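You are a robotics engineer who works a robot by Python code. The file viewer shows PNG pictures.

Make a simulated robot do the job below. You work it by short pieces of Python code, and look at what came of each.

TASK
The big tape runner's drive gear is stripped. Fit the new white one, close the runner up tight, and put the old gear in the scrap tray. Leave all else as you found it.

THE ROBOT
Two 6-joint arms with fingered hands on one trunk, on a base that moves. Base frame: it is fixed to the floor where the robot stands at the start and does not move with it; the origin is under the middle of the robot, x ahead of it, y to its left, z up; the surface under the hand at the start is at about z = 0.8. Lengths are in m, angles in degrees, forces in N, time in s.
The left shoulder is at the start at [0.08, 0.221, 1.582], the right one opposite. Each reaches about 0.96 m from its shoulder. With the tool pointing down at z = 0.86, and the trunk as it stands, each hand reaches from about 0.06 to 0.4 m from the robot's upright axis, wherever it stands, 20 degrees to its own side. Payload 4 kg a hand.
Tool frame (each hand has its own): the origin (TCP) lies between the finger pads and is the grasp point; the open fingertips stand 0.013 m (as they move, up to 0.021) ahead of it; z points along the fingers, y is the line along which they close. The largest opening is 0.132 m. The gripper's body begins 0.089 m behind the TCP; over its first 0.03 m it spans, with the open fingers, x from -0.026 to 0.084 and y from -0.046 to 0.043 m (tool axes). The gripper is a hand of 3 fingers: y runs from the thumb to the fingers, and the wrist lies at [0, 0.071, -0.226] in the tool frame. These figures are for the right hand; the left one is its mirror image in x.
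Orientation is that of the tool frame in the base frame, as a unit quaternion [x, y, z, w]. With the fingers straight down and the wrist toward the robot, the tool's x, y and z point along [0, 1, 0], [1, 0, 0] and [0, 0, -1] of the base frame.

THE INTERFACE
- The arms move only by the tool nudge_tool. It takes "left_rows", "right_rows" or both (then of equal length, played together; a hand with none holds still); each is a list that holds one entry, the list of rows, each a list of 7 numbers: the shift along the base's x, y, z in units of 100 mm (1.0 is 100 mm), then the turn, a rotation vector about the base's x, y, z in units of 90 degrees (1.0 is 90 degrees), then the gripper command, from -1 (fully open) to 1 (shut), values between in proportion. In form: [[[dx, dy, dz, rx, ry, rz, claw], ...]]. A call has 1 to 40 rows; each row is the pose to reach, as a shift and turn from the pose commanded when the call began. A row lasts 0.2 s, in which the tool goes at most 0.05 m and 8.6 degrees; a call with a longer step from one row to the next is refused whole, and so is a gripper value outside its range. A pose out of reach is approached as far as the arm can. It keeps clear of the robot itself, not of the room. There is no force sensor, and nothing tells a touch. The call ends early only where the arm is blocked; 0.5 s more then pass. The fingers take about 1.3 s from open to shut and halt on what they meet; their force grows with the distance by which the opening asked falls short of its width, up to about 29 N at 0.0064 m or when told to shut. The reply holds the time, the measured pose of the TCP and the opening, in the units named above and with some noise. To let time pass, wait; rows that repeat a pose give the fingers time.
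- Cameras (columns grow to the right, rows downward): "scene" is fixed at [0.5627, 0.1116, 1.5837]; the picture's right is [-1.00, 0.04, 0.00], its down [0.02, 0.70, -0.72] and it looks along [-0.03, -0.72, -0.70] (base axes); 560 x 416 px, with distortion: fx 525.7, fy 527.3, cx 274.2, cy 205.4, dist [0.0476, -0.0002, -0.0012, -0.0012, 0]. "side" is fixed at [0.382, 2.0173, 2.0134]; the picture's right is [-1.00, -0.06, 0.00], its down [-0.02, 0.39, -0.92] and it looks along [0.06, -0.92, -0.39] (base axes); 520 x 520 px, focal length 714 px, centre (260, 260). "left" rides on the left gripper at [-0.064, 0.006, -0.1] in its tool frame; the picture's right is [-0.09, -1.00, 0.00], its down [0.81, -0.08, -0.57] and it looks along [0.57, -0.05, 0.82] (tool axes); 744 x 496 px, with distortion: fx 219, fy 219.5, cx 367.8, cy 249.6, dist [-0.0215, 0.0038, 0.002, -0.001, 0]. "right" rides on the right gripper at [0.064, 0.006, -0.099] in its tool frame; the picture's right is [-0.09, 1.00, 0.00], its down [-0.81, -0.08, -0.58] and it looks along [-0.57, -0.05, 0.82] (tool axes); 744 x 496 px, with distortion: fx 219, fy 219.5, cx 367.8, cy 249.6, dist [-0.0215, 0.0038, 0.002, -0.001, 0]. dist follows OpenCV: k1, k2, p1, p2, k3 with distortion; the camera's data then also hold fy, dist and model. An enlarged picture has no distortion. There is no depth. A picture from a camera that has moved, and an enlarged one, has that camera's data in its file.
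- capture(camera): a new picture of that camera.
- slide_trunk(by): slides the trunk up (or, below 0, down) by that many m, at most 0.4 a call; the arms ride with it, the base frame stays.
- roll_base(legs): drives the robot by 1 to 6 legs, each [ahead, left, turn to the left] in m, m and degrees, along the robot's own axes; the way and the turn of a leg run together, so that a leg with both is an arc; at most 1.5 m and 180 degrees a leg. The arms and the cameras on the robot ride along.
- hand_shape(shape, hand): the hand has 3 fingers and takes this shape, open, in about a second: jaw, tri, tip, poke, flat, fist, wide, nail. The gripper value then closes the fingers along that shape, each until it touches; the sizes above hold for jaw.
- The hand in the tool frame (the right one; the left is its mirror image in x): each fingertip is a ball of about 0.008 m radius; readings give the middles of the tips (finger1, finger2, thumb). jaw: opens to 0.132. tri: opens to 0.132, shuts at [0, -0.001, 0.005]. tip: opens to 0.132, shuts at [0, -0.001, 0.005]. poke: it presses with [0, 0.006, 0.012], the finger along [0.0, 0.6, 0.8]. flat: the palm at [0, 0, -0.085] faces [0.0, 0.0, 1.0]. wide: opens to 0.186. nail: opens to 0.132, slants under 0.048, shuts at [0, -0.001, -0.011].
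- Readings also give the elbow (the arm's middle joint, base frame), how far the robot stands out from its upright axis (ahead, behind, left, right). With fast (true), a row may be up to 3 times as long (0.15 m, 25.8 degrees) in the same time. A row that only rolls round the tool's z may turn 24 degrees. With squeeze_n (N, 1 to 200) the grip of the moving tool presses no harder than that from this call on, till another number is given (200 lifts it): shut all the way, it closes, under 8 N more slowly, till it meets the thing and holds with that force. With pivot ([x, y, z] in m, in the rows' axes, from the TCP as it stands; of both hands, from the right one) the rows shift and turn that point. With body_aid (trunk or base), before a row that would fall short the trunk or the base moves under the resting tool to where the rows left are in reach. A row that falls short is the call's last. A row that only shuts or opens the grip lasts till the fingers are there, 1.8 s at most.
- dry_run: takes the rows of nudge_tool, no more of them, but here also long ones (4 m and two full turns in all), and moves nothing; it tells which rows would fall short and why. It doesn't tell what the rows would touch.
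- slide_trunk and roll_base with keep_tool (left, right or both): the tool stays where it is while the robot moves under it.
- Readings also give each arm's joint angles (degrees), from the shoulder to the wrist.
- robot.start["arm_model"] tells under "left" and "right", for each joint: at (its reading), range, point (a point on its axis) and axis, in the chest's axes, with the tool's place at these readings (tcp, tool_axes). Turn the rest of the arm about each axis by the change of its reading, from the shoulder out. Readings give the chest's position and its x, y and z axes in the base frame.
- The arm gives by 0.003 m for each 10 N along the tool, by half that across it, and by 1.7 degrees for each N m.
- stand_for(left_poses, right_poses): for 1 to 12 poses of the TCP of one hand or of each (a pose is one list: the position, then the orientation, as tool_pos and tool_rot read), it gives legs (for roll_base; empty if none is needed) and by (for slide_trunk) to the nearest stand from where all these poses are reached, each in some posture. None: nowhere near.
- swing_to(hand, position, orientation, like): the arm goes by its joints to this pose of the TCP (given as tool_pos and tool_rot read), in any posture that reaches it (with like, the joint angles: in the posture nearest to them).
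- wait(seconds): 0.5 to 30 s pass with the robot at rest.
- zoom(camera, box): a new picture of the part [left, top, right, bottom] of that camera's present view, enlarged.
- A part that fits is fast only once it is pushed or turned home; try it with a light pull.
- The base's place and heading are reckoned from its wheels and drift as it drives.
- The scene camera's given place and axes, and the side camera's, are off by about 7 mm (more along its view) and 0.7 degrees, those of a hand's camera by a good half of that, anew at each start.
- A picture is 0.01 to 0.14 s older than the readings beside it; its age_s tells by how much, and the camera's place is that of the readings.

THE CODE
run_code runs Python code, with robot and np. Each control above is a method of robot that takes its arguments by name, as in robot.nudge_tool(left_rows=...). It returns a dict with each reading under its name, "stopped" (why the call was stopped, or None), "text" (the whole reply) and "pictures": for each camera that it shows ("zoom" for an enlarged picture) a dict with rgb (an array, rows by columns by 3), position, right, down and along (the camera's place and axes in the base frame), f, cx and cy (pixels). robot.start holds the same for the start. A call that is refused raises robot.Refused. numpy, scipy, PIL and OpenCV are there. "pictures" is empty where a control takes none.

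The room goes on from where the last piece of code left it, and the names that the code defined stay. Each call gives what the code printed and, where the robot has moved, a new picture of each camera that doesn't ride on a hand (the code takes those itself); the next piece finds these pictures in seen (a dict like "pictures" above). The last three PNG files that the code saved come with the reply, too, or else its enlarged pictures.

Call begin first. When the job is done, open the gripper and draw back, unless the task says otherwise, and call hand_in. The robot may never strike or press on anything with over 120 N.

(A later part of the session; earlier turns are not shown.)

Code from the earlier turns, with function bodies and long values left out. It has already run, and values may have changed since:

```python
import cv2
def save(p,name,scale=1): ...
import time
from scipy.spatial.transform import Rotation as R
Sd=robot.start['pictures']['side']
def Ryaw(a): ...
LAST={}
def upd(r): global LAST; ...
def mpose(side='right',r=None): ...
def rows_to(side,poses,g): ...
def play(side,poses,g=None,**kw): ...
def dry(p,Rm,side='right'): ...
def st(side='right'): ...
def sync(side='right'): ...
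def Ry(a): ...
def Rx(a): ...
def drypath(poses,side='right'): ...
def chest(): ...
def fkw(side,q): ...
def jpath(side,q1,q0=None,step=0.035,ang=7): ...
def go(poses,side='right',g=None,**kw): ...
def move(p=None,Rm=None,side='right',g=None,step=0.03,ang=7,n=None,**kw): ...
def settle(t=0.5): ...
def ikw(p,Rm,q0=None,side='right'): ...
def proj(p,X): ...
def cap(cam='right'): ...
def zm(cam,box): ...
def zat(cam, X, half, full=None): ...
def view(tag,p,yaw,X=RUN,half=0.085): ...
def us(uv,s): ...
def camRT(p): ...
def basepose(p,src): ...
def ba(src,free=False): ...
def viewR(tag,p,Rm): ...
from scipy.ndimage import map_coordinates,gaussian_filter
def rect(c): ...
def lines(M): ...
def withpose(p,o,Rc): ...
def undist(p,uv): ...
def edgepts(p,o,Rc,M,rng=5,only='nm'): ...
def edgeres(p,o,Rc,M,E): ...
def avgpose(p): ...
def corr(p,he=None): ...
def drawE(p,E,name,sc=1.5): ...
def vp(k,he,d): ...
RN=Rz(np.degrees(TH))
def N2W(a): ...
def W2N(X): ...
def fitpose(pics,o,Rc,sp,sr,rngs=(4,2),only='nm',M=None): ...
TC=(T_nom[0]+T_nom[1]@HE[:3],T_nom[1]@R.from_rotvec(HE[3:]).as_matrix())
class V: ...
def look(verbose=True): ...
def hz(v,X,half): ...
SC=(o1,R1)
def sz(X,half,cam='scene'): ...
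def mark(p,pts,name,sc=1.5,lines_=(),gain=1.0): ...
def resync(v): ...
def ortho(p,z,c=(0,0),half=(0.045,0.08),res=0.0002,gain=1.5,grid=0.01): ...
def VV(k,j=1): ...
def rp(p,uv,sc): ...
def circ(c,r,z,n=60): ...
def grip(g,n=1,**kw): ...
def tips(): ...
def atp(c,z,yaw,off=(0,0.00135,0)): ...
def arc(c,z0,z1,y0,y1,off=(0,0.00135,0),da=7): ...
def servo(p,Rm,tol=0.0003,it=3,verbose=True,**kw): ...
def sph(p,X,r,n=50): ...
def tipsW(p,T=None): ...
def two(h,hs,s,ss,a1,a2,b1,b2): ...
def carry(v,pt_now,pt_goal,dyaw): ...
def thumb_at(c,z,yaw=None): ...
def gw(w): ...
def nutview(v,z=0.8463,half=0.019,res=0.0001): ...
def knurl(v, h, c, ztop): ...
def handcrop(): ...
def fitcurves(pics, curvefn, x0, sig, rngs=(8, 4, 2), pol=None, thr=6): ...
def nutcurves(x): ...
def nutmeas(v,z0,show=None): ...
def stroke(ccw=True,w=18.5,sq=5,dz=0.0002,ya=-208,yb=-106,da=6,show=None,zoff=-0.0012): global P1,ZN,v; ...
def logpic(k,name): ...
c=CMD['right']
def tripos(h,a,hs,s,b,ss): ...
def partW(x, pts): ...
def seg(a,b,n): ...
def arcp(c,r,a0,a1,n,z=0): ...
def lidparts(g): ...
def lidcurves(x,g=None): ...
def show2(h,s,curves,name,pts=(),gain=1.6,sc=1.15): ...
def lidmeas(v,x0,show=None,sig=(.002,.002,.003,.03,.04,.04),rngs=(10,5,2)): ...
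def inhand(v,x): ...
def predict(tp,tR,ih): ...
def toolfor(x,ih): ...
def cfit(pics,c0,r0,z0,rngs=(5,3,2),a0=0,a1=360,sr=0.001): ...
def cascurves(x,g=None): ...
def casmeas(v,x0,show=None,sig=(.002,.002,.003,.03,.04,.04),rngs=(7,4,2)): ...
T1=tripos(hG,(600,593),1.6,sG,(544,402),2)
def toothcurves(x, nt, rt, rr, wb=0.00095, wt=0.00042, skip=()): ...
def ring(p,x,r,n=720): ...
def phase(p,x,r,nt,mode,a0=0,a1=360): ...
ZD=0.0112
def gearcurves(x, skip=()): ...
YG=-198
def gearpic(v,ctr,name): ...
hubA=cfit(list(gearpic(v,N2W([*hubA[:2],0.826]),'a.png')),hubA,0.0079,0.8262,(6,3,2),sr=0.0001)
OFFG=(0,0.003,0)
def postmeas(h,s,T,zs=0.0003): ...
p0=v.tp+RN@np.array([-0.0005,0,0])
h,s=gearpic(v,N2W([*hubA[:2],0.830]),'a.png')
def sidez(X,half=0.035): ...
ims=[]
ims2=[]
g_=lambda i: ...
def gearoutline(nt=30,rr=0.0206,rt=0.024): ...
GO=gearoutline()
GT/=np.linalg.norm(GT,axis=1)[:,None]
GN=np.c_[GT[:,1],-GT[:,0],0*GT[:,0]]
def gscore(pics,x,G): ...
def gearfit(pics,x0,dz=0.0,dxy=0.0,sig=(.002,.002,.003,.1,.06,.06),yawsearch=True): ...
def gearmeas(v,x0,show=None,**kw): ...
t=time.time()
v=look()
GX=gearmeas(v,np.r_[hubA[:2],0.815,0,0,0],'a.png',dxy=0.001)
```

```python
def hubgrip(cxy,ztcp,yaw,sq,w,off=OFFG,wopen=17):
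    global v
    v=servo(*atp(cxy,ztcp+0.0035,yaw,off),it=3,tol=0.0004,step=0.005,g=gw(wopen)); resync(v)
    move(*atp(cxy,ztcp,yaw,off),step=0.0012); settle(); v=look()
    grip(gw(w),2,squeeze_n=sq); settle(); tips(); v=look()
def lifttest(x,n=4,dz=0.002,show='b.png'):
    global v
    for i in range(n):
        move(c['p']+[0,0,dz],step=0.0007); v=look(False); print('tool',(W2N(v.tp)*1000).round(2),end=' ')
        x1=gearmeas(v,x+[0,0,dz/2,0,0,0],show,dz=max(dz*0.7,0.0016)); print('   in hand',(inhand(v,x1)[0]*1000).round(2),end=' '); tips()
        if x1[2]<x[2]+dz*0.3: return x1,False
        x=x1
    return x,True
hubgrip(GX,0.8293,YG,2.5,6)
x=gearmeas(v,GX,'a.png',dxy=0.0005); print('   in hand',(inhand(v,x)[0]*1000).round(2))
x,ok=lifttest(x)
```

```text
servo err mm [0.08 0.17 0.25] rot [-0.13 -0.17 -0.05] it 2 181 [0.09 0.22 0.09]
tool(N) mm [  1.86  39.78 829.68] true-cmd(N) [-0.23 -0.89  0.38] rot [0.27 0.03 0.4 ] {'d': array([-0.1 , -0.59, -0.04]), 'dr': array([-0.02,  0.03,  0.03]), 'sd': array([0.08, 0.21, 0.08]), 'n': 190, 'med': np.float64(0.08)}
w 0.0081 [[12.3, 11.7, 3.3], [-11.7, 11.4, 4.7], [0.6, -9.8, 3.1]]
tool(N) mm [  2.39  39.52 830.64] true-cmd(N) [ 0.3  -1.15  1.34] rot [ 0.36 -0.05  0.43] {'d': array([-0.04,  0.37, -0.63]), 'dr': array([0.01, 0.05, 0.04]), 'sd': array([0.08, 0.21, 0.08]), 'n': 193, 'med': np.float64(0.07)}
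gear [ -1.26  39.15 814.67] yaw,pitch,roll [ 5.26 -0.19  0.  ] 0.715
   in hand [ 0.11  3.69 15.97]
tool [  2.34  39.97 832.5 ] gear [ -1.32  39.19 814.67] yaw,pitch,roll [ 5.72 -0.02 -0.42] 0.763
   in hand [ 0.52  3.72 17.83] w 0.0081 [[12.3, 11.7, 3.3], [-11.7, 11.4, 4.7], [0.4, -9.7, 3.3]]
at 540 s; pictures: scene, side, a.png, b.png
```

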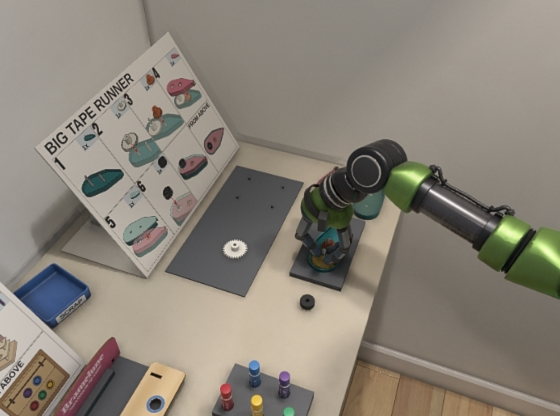

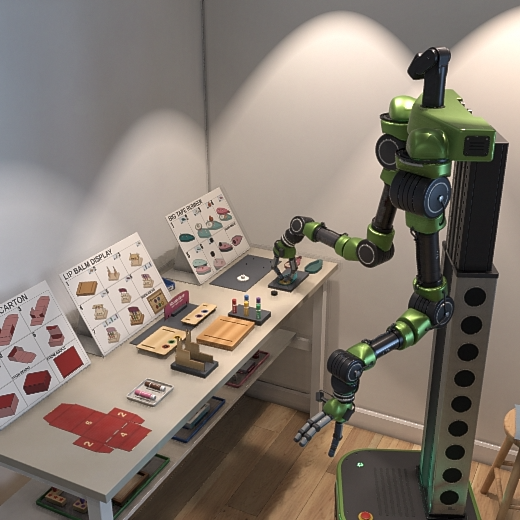

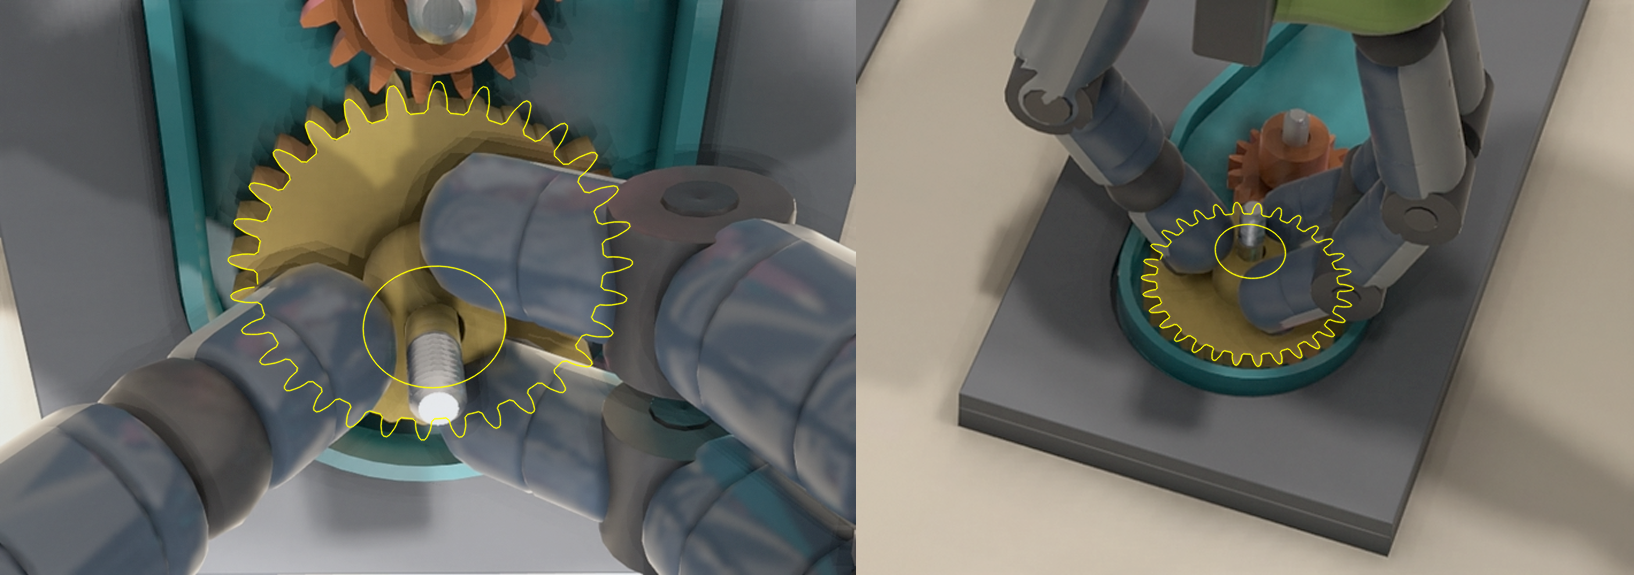

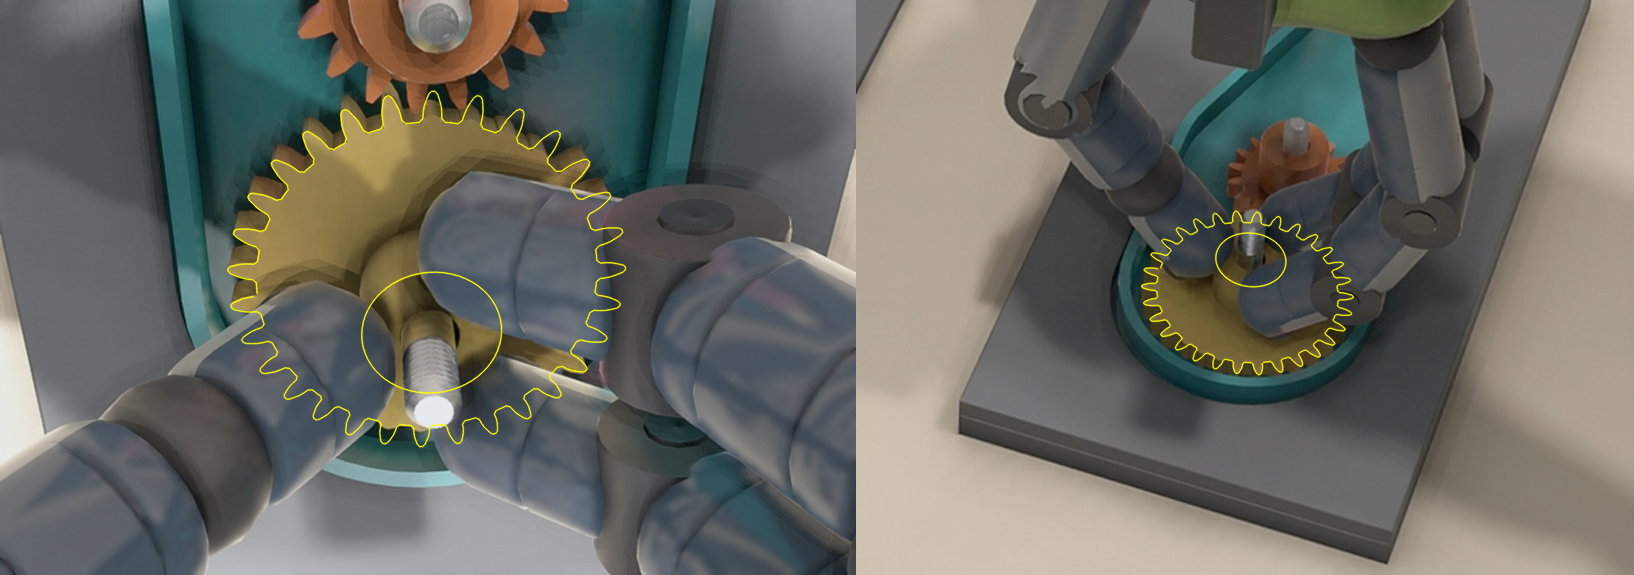

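```python
grip(gw(18),2); move(c['p']+[0,0,0.06],step=0.012); move(N2W([-0.02,0.12,0.91]),Ryaw(-180)); settle(); v=look(); resync(v)
rows_=[]
for shp in ('flat','wide','tip','fist','poke'):
    upd(robot.hand_shape(shape=shp,hand='right')); c['g']=-1; ims=[]
    for g in (-1,0,0.6,0.85):
        grip(g,2,squeeze_n=5); settle(); print(shp,g,end=' '); tips(); ims.append(cv2.resize(sidez(v.tp+[0,0,0.03],0.09)['rgb'],(300,300),interpolation=cv2.INTER_AREA))
    rows_.append(np.hstack(ims))
upd(robot.hand_shape(shape='jaw',hand='right')); c['g']=-1
save(g_(np.vstack(rows_)),'a.png')
```

```text
tool(N) mm [-20.55 117.87 909.86] true-cmd(N) [-0.55 -2.13 -0.14] rot [0.   0.28 0.14] {'d': array([-0.29, -0.11, -0.45]), 'dr': array([-0.  ,  0.01,  0.04]), 'sd': array([0.22, 0.24, 0.18]), 'n': 128, 'med': np.float64(0.06)}
flat -1 w 0.0001 [[12.3, 22.7, 16.0], [-11.9, 22.1, 16.3], [0.1, 21.5, 2.1]]
flat 0 w 0.0001 [[12.3, 22.7, 16.0], [-11.9, 22.1, 16.3], [0.1, 21.5, 2.1]]
flat 0.6 w 0.0001 [[12.3, 22.7, 16.0], [-11.9, 22.1, 16.3], [0.1, 21.5, 2.1]]
flat 0.85 w 0.0001 [[12.3, 22.7, 16.0], [-11.9, 22.1, 16.3], [0.1, 21.5, 2.1]]
wide -1 w 0.1862 [[12.2, 102.4, -13.3], [-11.6, 101.9, -12.9], [-0.4, -102.2, -14.3]]
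wide 0 w 0.0936 [[11.6, 54.4, 5.0], [-12.0, 54.9, 4.6], [-0.5, -54.5, 4.2]]
wide 0.6 w 0.0375 [[12.5, 26.6, 5.4], [-11.7, 27.8, 5.9], [-0.4, -27.1, 4.9]]
wide 0.85 w 0.0148 [[11.6, 14.6, 5.2], [-12.1, 14.7, 4.6], [-0.1, -17.2, 3.4]]
tip -1 w 0.1322 [[12.1, 73.0, 6.0], [-11.3, 74.0, 5.0], [0.2, -75.1, 4.5]]
tip 0 w 0.0658 [[12.2, 41.1, 5.5], [-11.4, 40.6, 5.9], [0.3, -42.2, 3.9]]
tip 0.6 w 0.028 [[12.6, 21.3, 6.2], [-12.2, 21.0, 5.0], [-0.9, -21.6, 4.1]]
tip 0.85 w 0.0084 [[12.0, 13.0, 4.7], [-11.8, 14.1, 5.5], [-0.3, -12.9, 4.4]]
fist -1 w 0.0002 [[11.5, -35.2, -76.0], [-12.2, -34.9, -77.3], [0.5, 1.9, 6.0]]
fist 0 w 0.0002 [[12.2, -34.2, -77.1], [-12.3, -35.3, -77.9], [0.5, 1.9, 6.0]]
fist 0.6 w 0.0002 [[12.2, -34.2, -77.1], [-12.3, -35.3, -77.9], [0.5, 1.9, 6.0]]
fist 0.85 w 0.0002 [[12.2, -34.2, -77.1], [-12.3, -35.3, -77.9], [0.5, 1.9, 6.0]]
poke -1 w 0.0002 [[12.1, -16.4, -41.7], [-11.5, -15.9, -41.0], [0.1, 38.9, -16.7]]
poke 0 w 0.0002 [[12.1, -16.4, -41.7], [-11.5, -15.9, -41.0], [0.1, 38.9, -16.7]]
poke 0.6 w 0.0002 [[13.0, -16.3, -42.1], [-11.5, -15.9, -41.0], [0.1, 38.9, -16.7]]
poke 0.85 w 0.0002 [[13.0, -16.3, -42.1], [-11.5, -15.9, -41.0], [0.1, 38.9, -16.7]]
at 627 s; pictures: scene, side, a.png
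```

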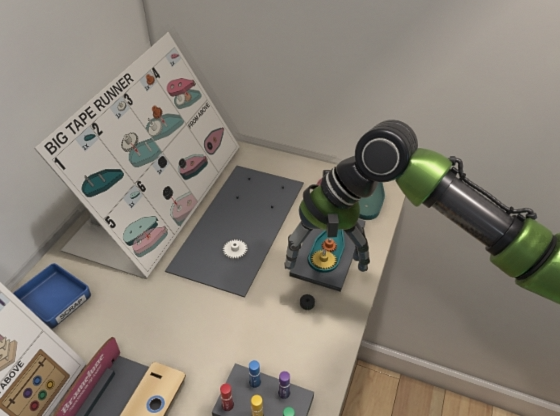

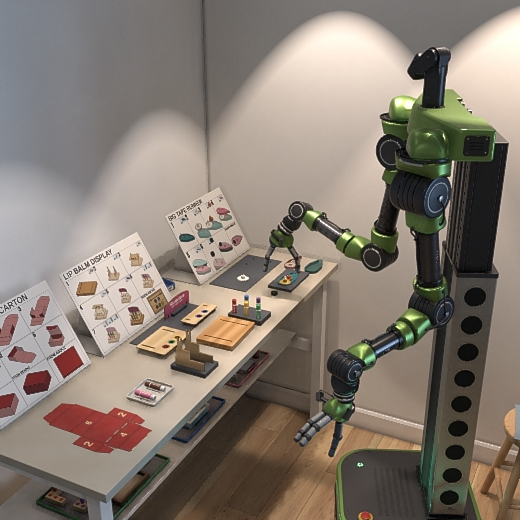

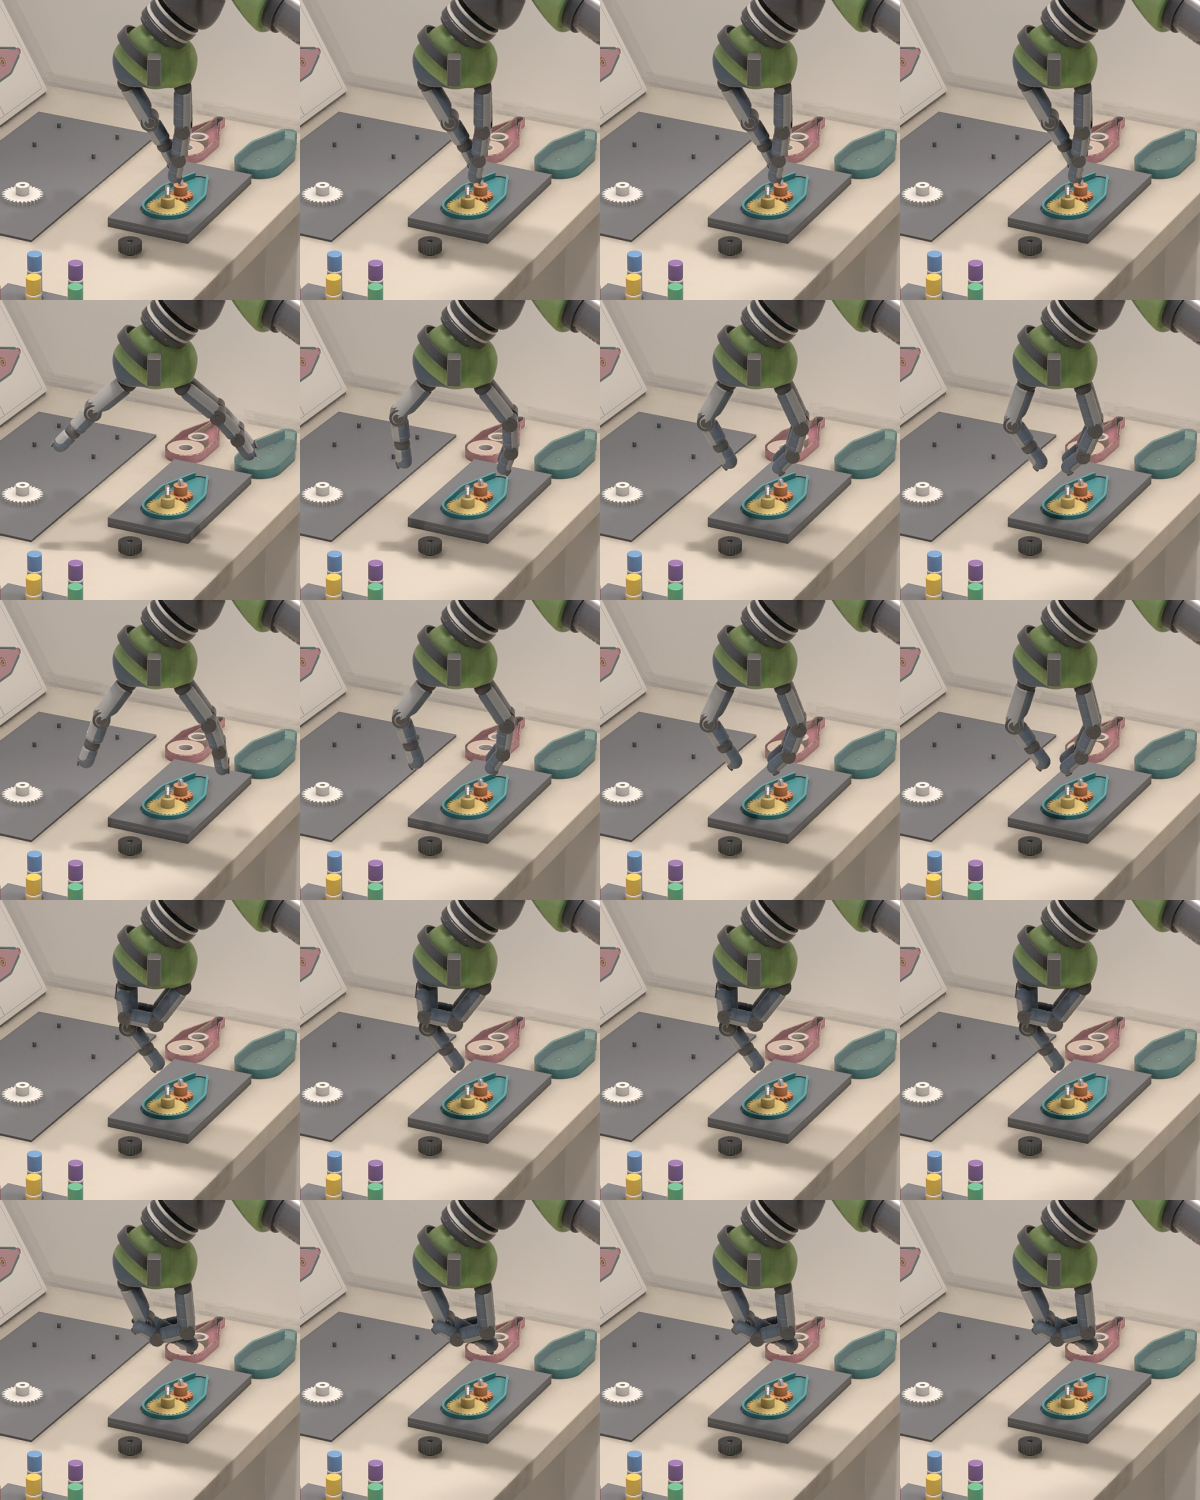

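```python
grip(gw(10),2)
Pp=N2W([-0.02,0.12,0.93]); d=Pp-SC[0]; d/=np.linalg.norm(d)
ty=np.cross([0,0,1.],d); ty/=np.linalg.norm(ty); ty*=-np.sign(ty[0]); Rm=np.c_[d,ty,np.cross(d,ty)]; print(Rm.round(2))
print(dry(Pp,Rm))
move(Pp,Rm); settle(); tp,tR=mpose(); o,Rc=corr(cap()); tR=Rc@TC[1].T; tp=o-tR@TC[0]
def profile(s,x0,half=(0.035,0.02),res=0.00005):
    ys=np.arange(-half[0],half[0],res); zs=np.arange(-half[1],half[1],res); Y,Z=np.meshgrid(ys,zs); P=tp+np.c_[np.full(Y.size,x0),Y.ravel(),Z.ravel()]@tR.T
    uv=proj(s,P).astype(np.float32); im=np.ascontiguousarray(g_(cv2.remap(s['rgb'],uv[:,0].reshape(Y.shape),uv[:,1].reshape(Y.shape),cv2.INTER_CUBIC)))
    for z in np.arange(-0.015,0.02,0.005):
        for y in np.arange(-0.03,0.035,0.005): cv2.drawMarker(im,(int((y+half[0])/res),int((z+half[1])/res)),(255,0,0),cv2.MARKER_CROSS,7,1)
        cv2.putText(im,f'{z*1000:.0f}',(0,int((z+half[1])/res)+4),0,0.5,(255,255,0),1)
    for T in LAST['right_fingertips']: cv2.circle(im,(int((T[1]+half[0])/res),int((T[2]+half[1])/res)),int(0.008/res),(255,255,0),1)
    return im
tips(); save(profile(sz(tp,0.02),-0.005),'a.png')
grip(gw(4),2); settle(); tips(); save(profile(sz(tp,0.02),-0.005),'b.png')
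```

```text
[[-0.11 -0.98  0.13]
 [-0.64  0.17  0.75]
 [-0.76 -0.   -0.65]]
every row is in reach
right fingertips at the last pose, as now bent (base frame): [[0.45, -0.446, 0.919], [0.453, -0.43, 0.937], [0.478, -0.444, 0.928]]
w 0.0096 [[11.8, 13.3, 5.4], [-11.1, 12.6, 5.1], [0.6, -14.4, 4.8]]
w 0.0042 [[12.4, 10.3, 4.6], [-12.7, 10.0, 4.3], [0.0, -11.5, 3.5]]
at 634 s; pictures: scene, side, a.png, b.png
```

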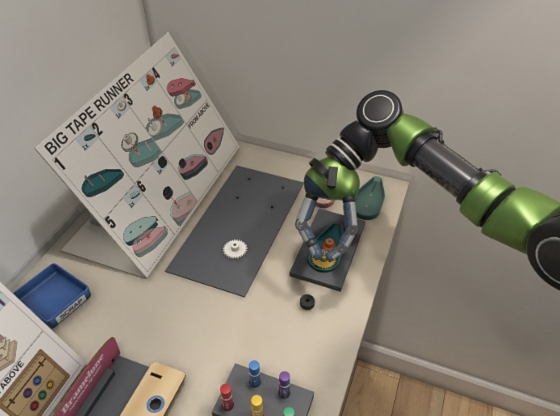

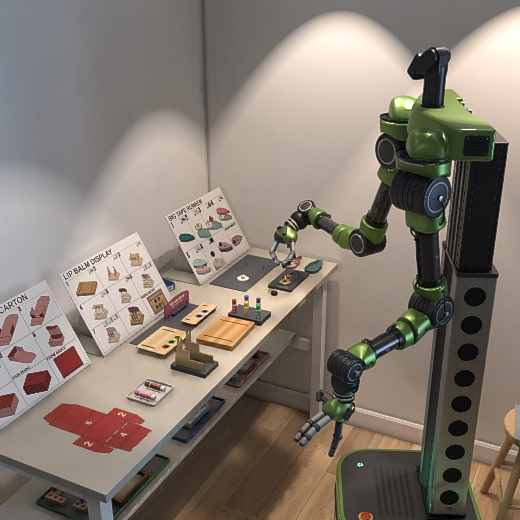

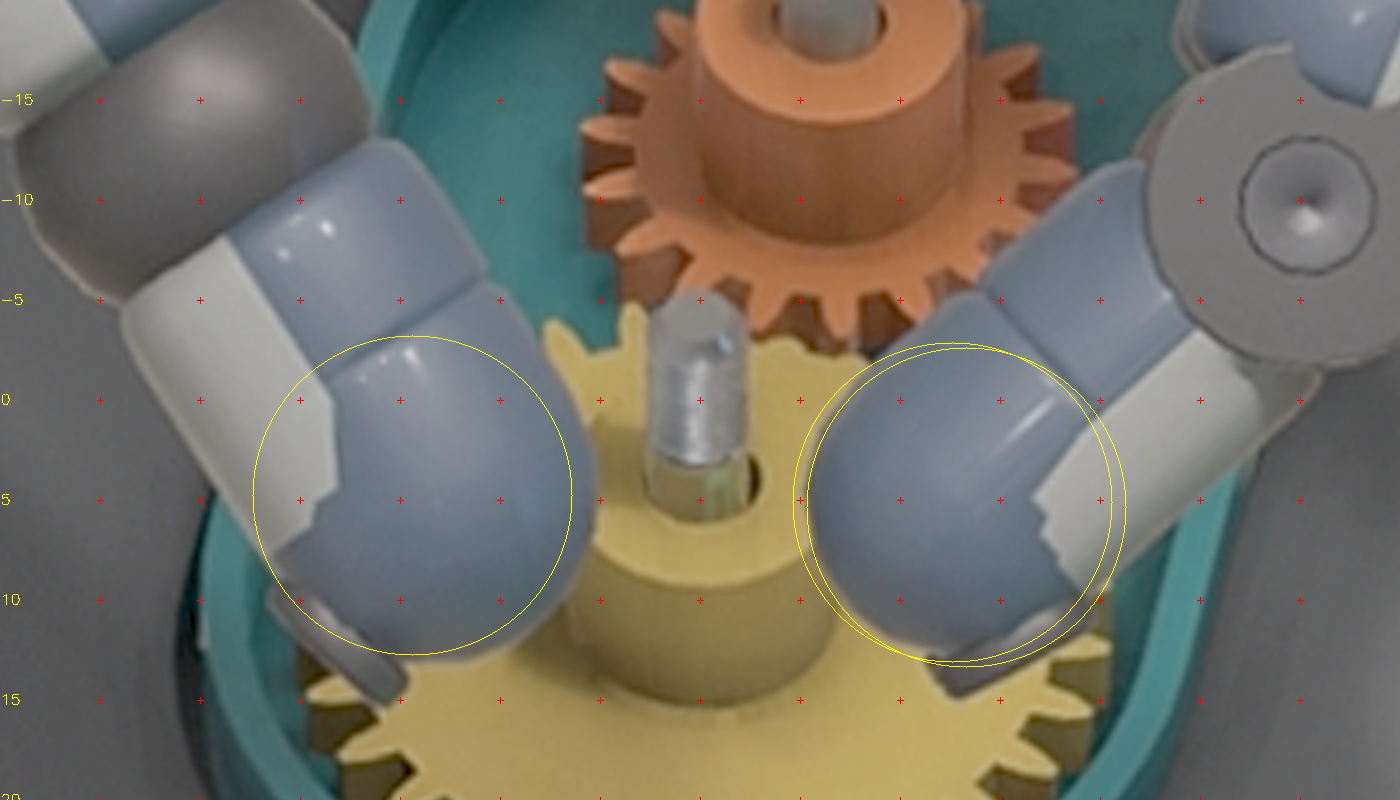

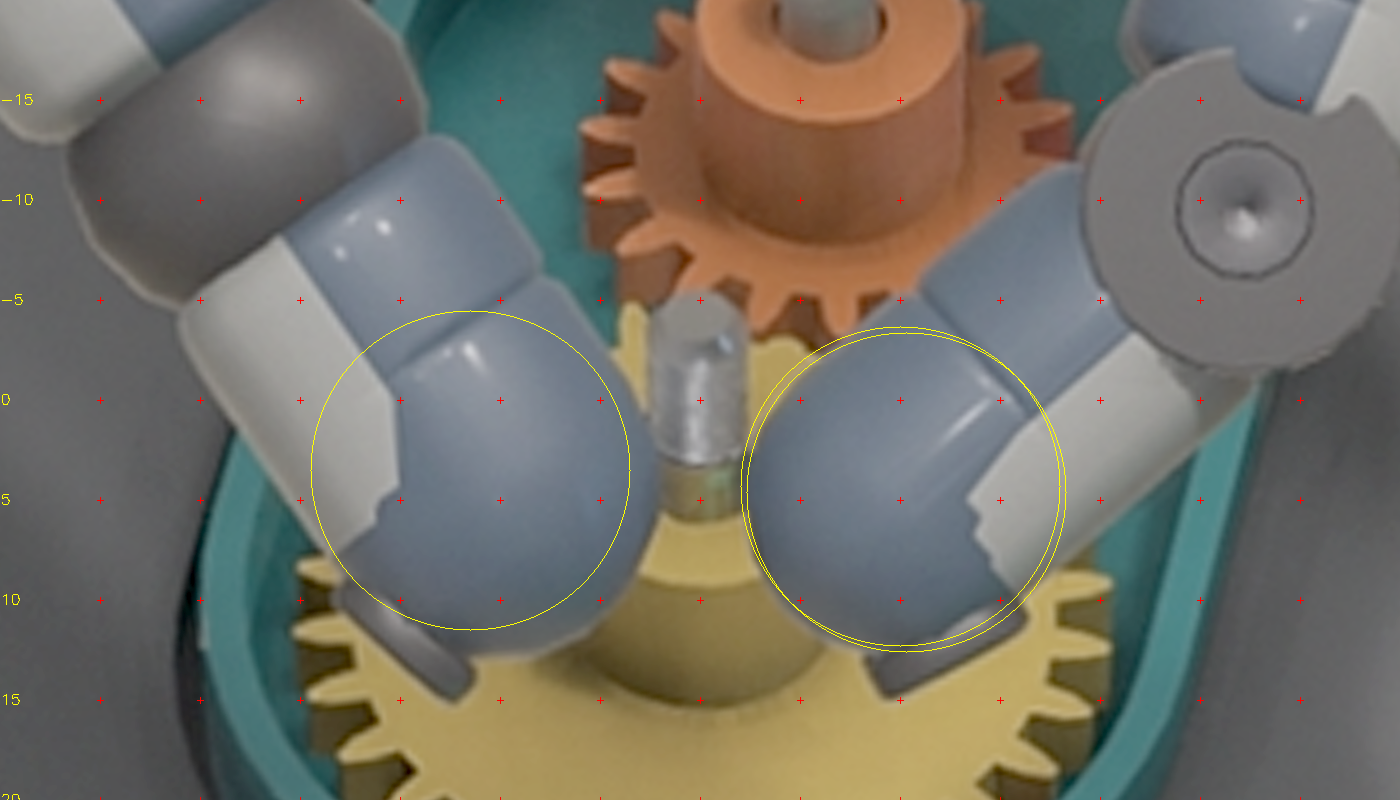

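```python
move(N2W([-0.02,0.12,0.90]),Ryaw(-185),g=gw(17)); move(*atp(GX,0.87,YG,OFFG)); move(*atp(GX,0.85,YG,OFFG)); settle(); v=look(); resync(v)
GX=gearmeas(v,np.r_[x[:2],0.815,x[3],0,0],dxy=0.0005)
hubgrip(GX,0.8285,YG,7,4)
x=gearmeas(v,GX,'a.png',dxy=0.0005); print('   in hand',(inhand(v,x)[0]*1000).round(2))
PC=np.array([-0.0003,0.0401])
move(c['p']+RN@np.r_[PC-x[:2],0.001],n=3); v=look(); x=gearmeas(v,np.r_[PC,x[2:]],dxy=0.0005); print('   in hand',(inhand(v,x)[0]*1000).round(2)); tips()
x,ok=lifttest(x,4)
```

```text
tool(N) mm [  1.55  42.79 849.63] true-cmd(N) [-0.54  2.13 -0.37] rot [-0.19  0.09  0.15] {'d': array([ 0.78, -0.06,  0.39]), 'dr': array([-0.03,  0.06,  0.05]), 'sd': array([0.1 , 0.22, 0.1 ]), 'n': 196, 'med': np.float64(0.09)}
gear [ -1.36  39.2  814.86] yaw,pitch,roll [ 5.21 -0.21  0.05] 1.342
servo err mm [-0.63  0.08  0.19] rot [ 0.04 -0.16 -0.28] it 2 195 [0.08 0.21 0.08]
tool(N) mm [  2.25  40.01 829.25] true-cmd(N) [0.63 0.54 0.75] rot [ 0.06 -0.09  0.2 ] {'d': array([ 0.22,  0.37, -0.39]), 'dr': array([-0.  ,  0.08,  0.03]), 'sd': array([0.08, 0.21, 0.09]), 'n': 182, 'med': np.float64(0.08)}
w 0.0056 [[12.0, 9.9, 4.2], [-12.0, 7.7, 3.8], [-0.1, -7.2, 1.5]]
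tool(N) mm [  2.47  40.24 829.84] true-cmd(N) [0.85 0.77 1.34] rot [-0.01 -0.09  0.16] {'d': array([ 0.07,  0.07, -0.18]), 'dr': array([-0.01,  0.04,  0.05]), 'sd': array([0.09, 0.21, 0.08]), 'n': 189, 'med': np.float64(0.04)}
gear [ -1.36  39.09 814.91] yaw,pitch,roll [ 5.53 -0.21 -0.65] 0.705
   in hand [ 0.78  3.95 14.92]
tool(N) mm [  3.71  39.99 831.07] true-cmd(N) [ 1.02 -0.49  1.57] rot [-0.01 -0.13  0.19] {'d': array([ 0.22, -0.29, -0.35]), 'dr': array([-0.02,  0.02,  0.03]), 'sd': array([0.09, 0.21, 0.08]), 'n': 190, 'med': np.float64(0.07)}
gear [ -1.11  38.88 814.45] yaw,pitch,roll [ 6.64  0.07 -0.33] 0.744
   in hand [ 0.65  4.94 16.61]
w 0.0045 [[12.0, 9.9, 4.2], [-12.1, 7.8, 4.1], [0.5, -8.9, 2.9]]
tool [  3.95  40.01 831.95] gear [ -1.29  39.01 814.46] yaw,pitch,roll [ 5.78 -0.28 -0.26] 0.773
   in hand [ 0.51  5.35 17.48] w 0.0051 [[12.0, 9.9, 4.2], [-12.4, 7.6, 5.3], [0.1, -7.9, 2.7]]
at 649 s; pictures: scene, side, a.png, b.png
```

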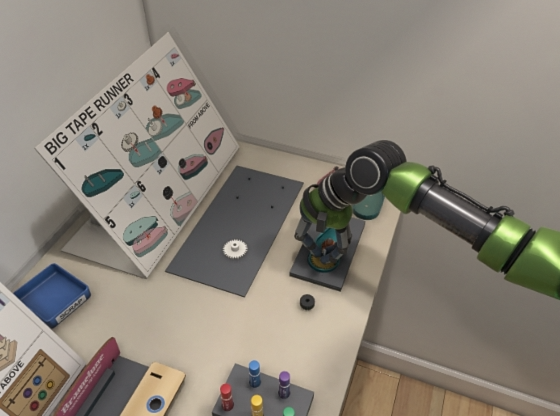

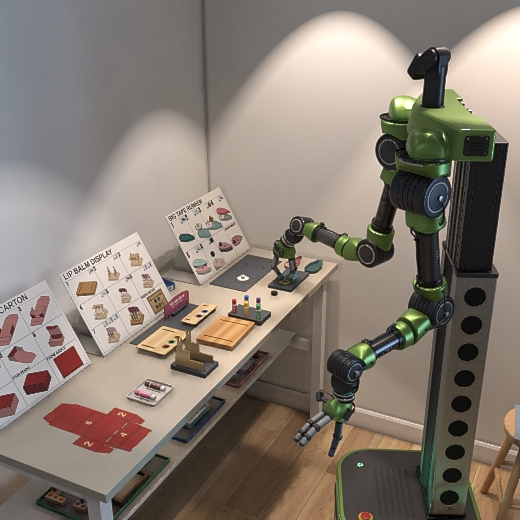

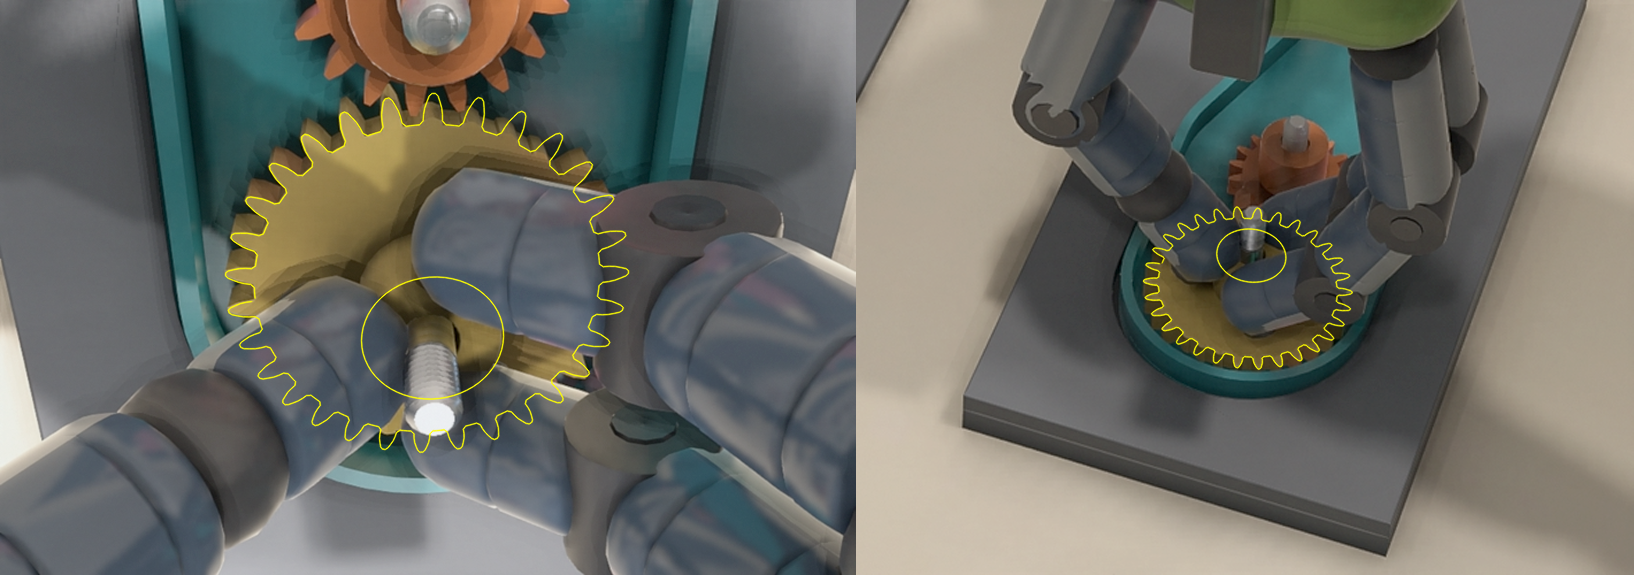

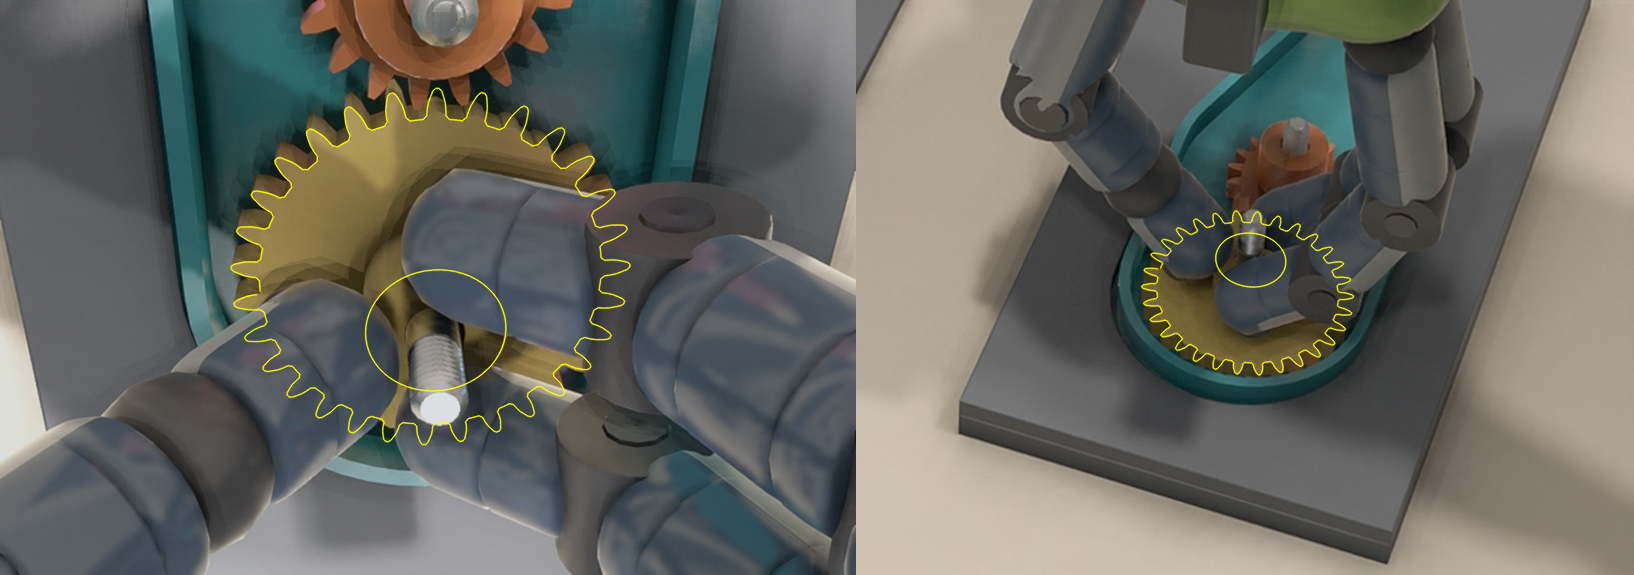

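```python
def hubtrial(gx,ztcp,sq,w,tilt=0.0,yaw=YG,offy=0.0027,show='a.png',n=2):
    global v
    grip(gw(17),2)
    Rm=Ryaw(yaw)@Rx(tilt); P=lambda z:(N2W([gx[0],gx[1],z-0.005])-Rm@np.array([0,offy,0.005]),Rm)
    v=servo(*P(ztcp+0.004),it=3,tol=0.0004,step=0.005,verbose=False); resync(v)
    move(*P(ztcp),step=0.0012); settle(); v=look(False); print('down',(W2N(v.tp)*1000).round(2),end=' '); tips()
    grip(gw(w),2,squeeze_n=sq); settle(); v=look(False); print('shut',(W2N(v.tp)*1000).round(2),end=' '); tips()
    x=gearmeas(v,gx,show,dxy=0.0005); print('   in hand',(inhand(v,x)[0]*1000).round(2))
    return lifttest(x,n)
print('thumb dz for tilt -3:',(Ryaw(YG)@Rx(-3)@np.array([0,-0.016,0]))[2])
GX=np.r_[x[:2],0.8149,x[3],0,0]
x,ok=hubtrial(GX,0.8288,1.2,6,tilt=-2)
```

```text
thumb dz for tilt -3: -0.0008373752998871014
down [  3.56  39.75 829.8 ] w 0.0162 [[12.1, 16.2, 5.1], [-12.1, 15.8, 6.9], [0.0, -18.1, 4.5]]
shut [  3.54  40.2  830.93] w 0.0054 [[12.1, 10.6, 5.4], [-11.3, 9.9, 4.9], [-0.2, -11.7, 3.5]]
gear [-4.9000e-01  3.8920e+01  8.1475e+02] yaw,pitch,roll [ 4.39 -0.76 -0.65] 0.726
   in hand [ 0.93  3.63 16.3 ]
tool [  3.87  39.73 830.98] gear [-4.9000e-01  3.8920e+01  8.1458e+02] yaw,pitch,roll [ 3.2  -0.06 -1.1 ] 0.705
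   in hand [ 0.44  3.89 16.53] w 0.0054 [[12.1, 10.6, 5.4], [-12.4, 11.3, 5.9], [-0.2, -11.7, 3.5]]
at 659 s; pictures: scene, side, a.png, b.png
```

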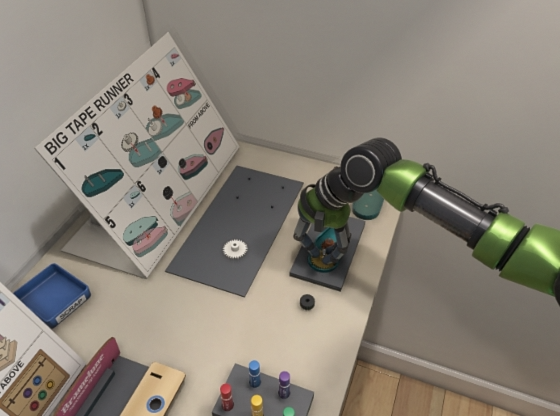

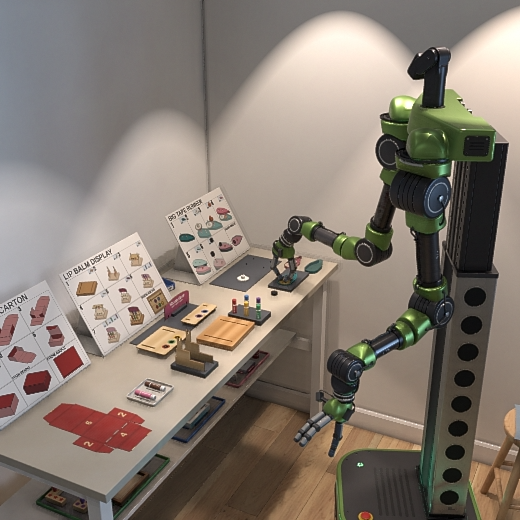

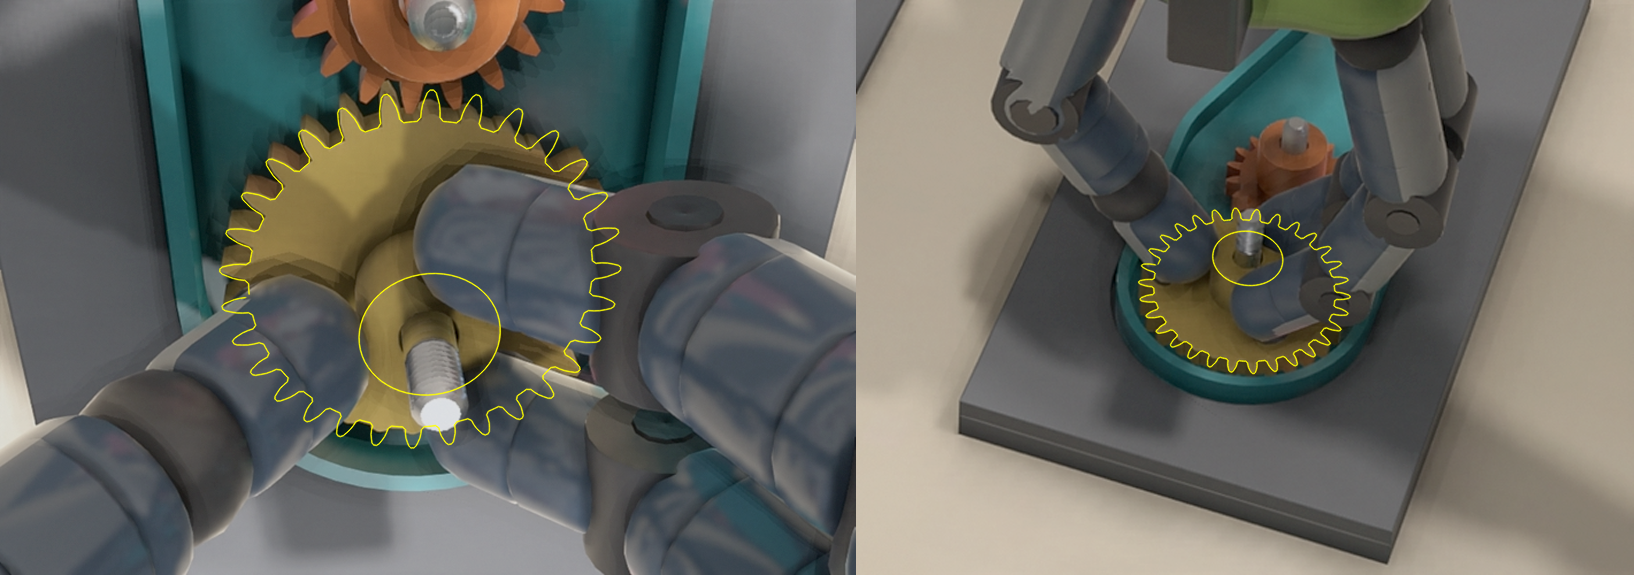

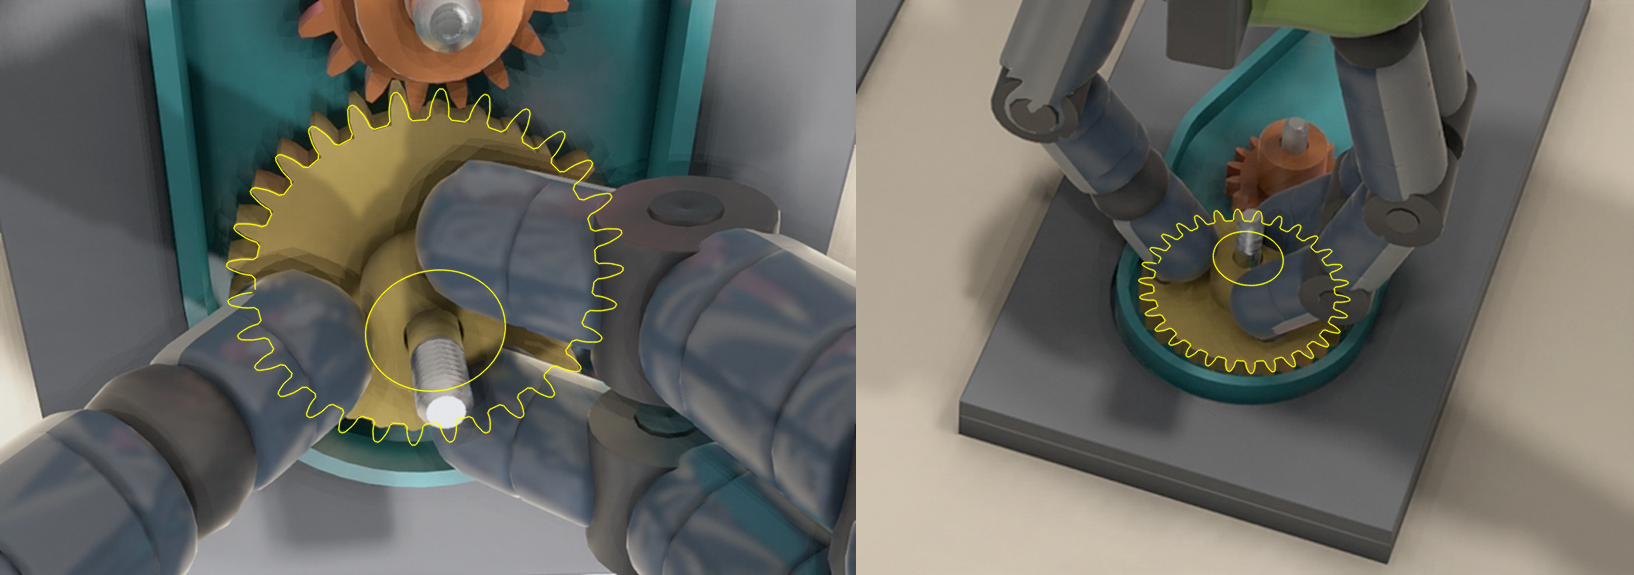

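```python
import inspect
v=look(); tips(); st()
x=gearmeas(v,GX,'a.png',dxy=0.0005)
save(v.f,'b.png',1.5)
p=robot.capture(camera='scene')['pictures']['scene']; save(p,'c.png',1.5)
print(GX, c['p'], W2N(c['p']))
```

```text
tool(N) mm [  3.87  39.73 830.97] true-cmd(N) [2.31 0.47 0.27] rot [ 0.15 -0.17  0.09] {'d': array([-0.37,  0.16, -0.43]), 'dr': array([-0.01,  0.06,  0.03]), 'sd': array([0.09, 0.21, 0.07]), 'n': 181, 'med': np.float64(0.05)}
w 0.0054 [[12.1, 10.6, 5.4], [-12.4, 11.3, 5.9], [-0.2, -11.7, 3.5]]
right meas [ 0.4528 -0.5281  0.8309] err mm [ 2.2 -0.7  0.2] rot err [ 0.05 -0.28  0.09] w 0.0054 q [42.8, 6.5, 0.0, 89.2, 17.4, -61.2, 151.5] chest [0.0019, 0.0001, 1.4306] t 659.4
gear [-4.8000e-01  3.8890e+01  8.1453e+02] yaw,pitch,roll [ 3.25  0.02 -1.2 ] 0.705
[-0.00129451  0.03900705  0.8149      0.10084229  0.          0.        ] [ 0.45060959 -0.52739801  0.83070273] [0.00156671 0.03926532 0.83070273]
at 659 s; pictures: a.png, b.png, c.png
```

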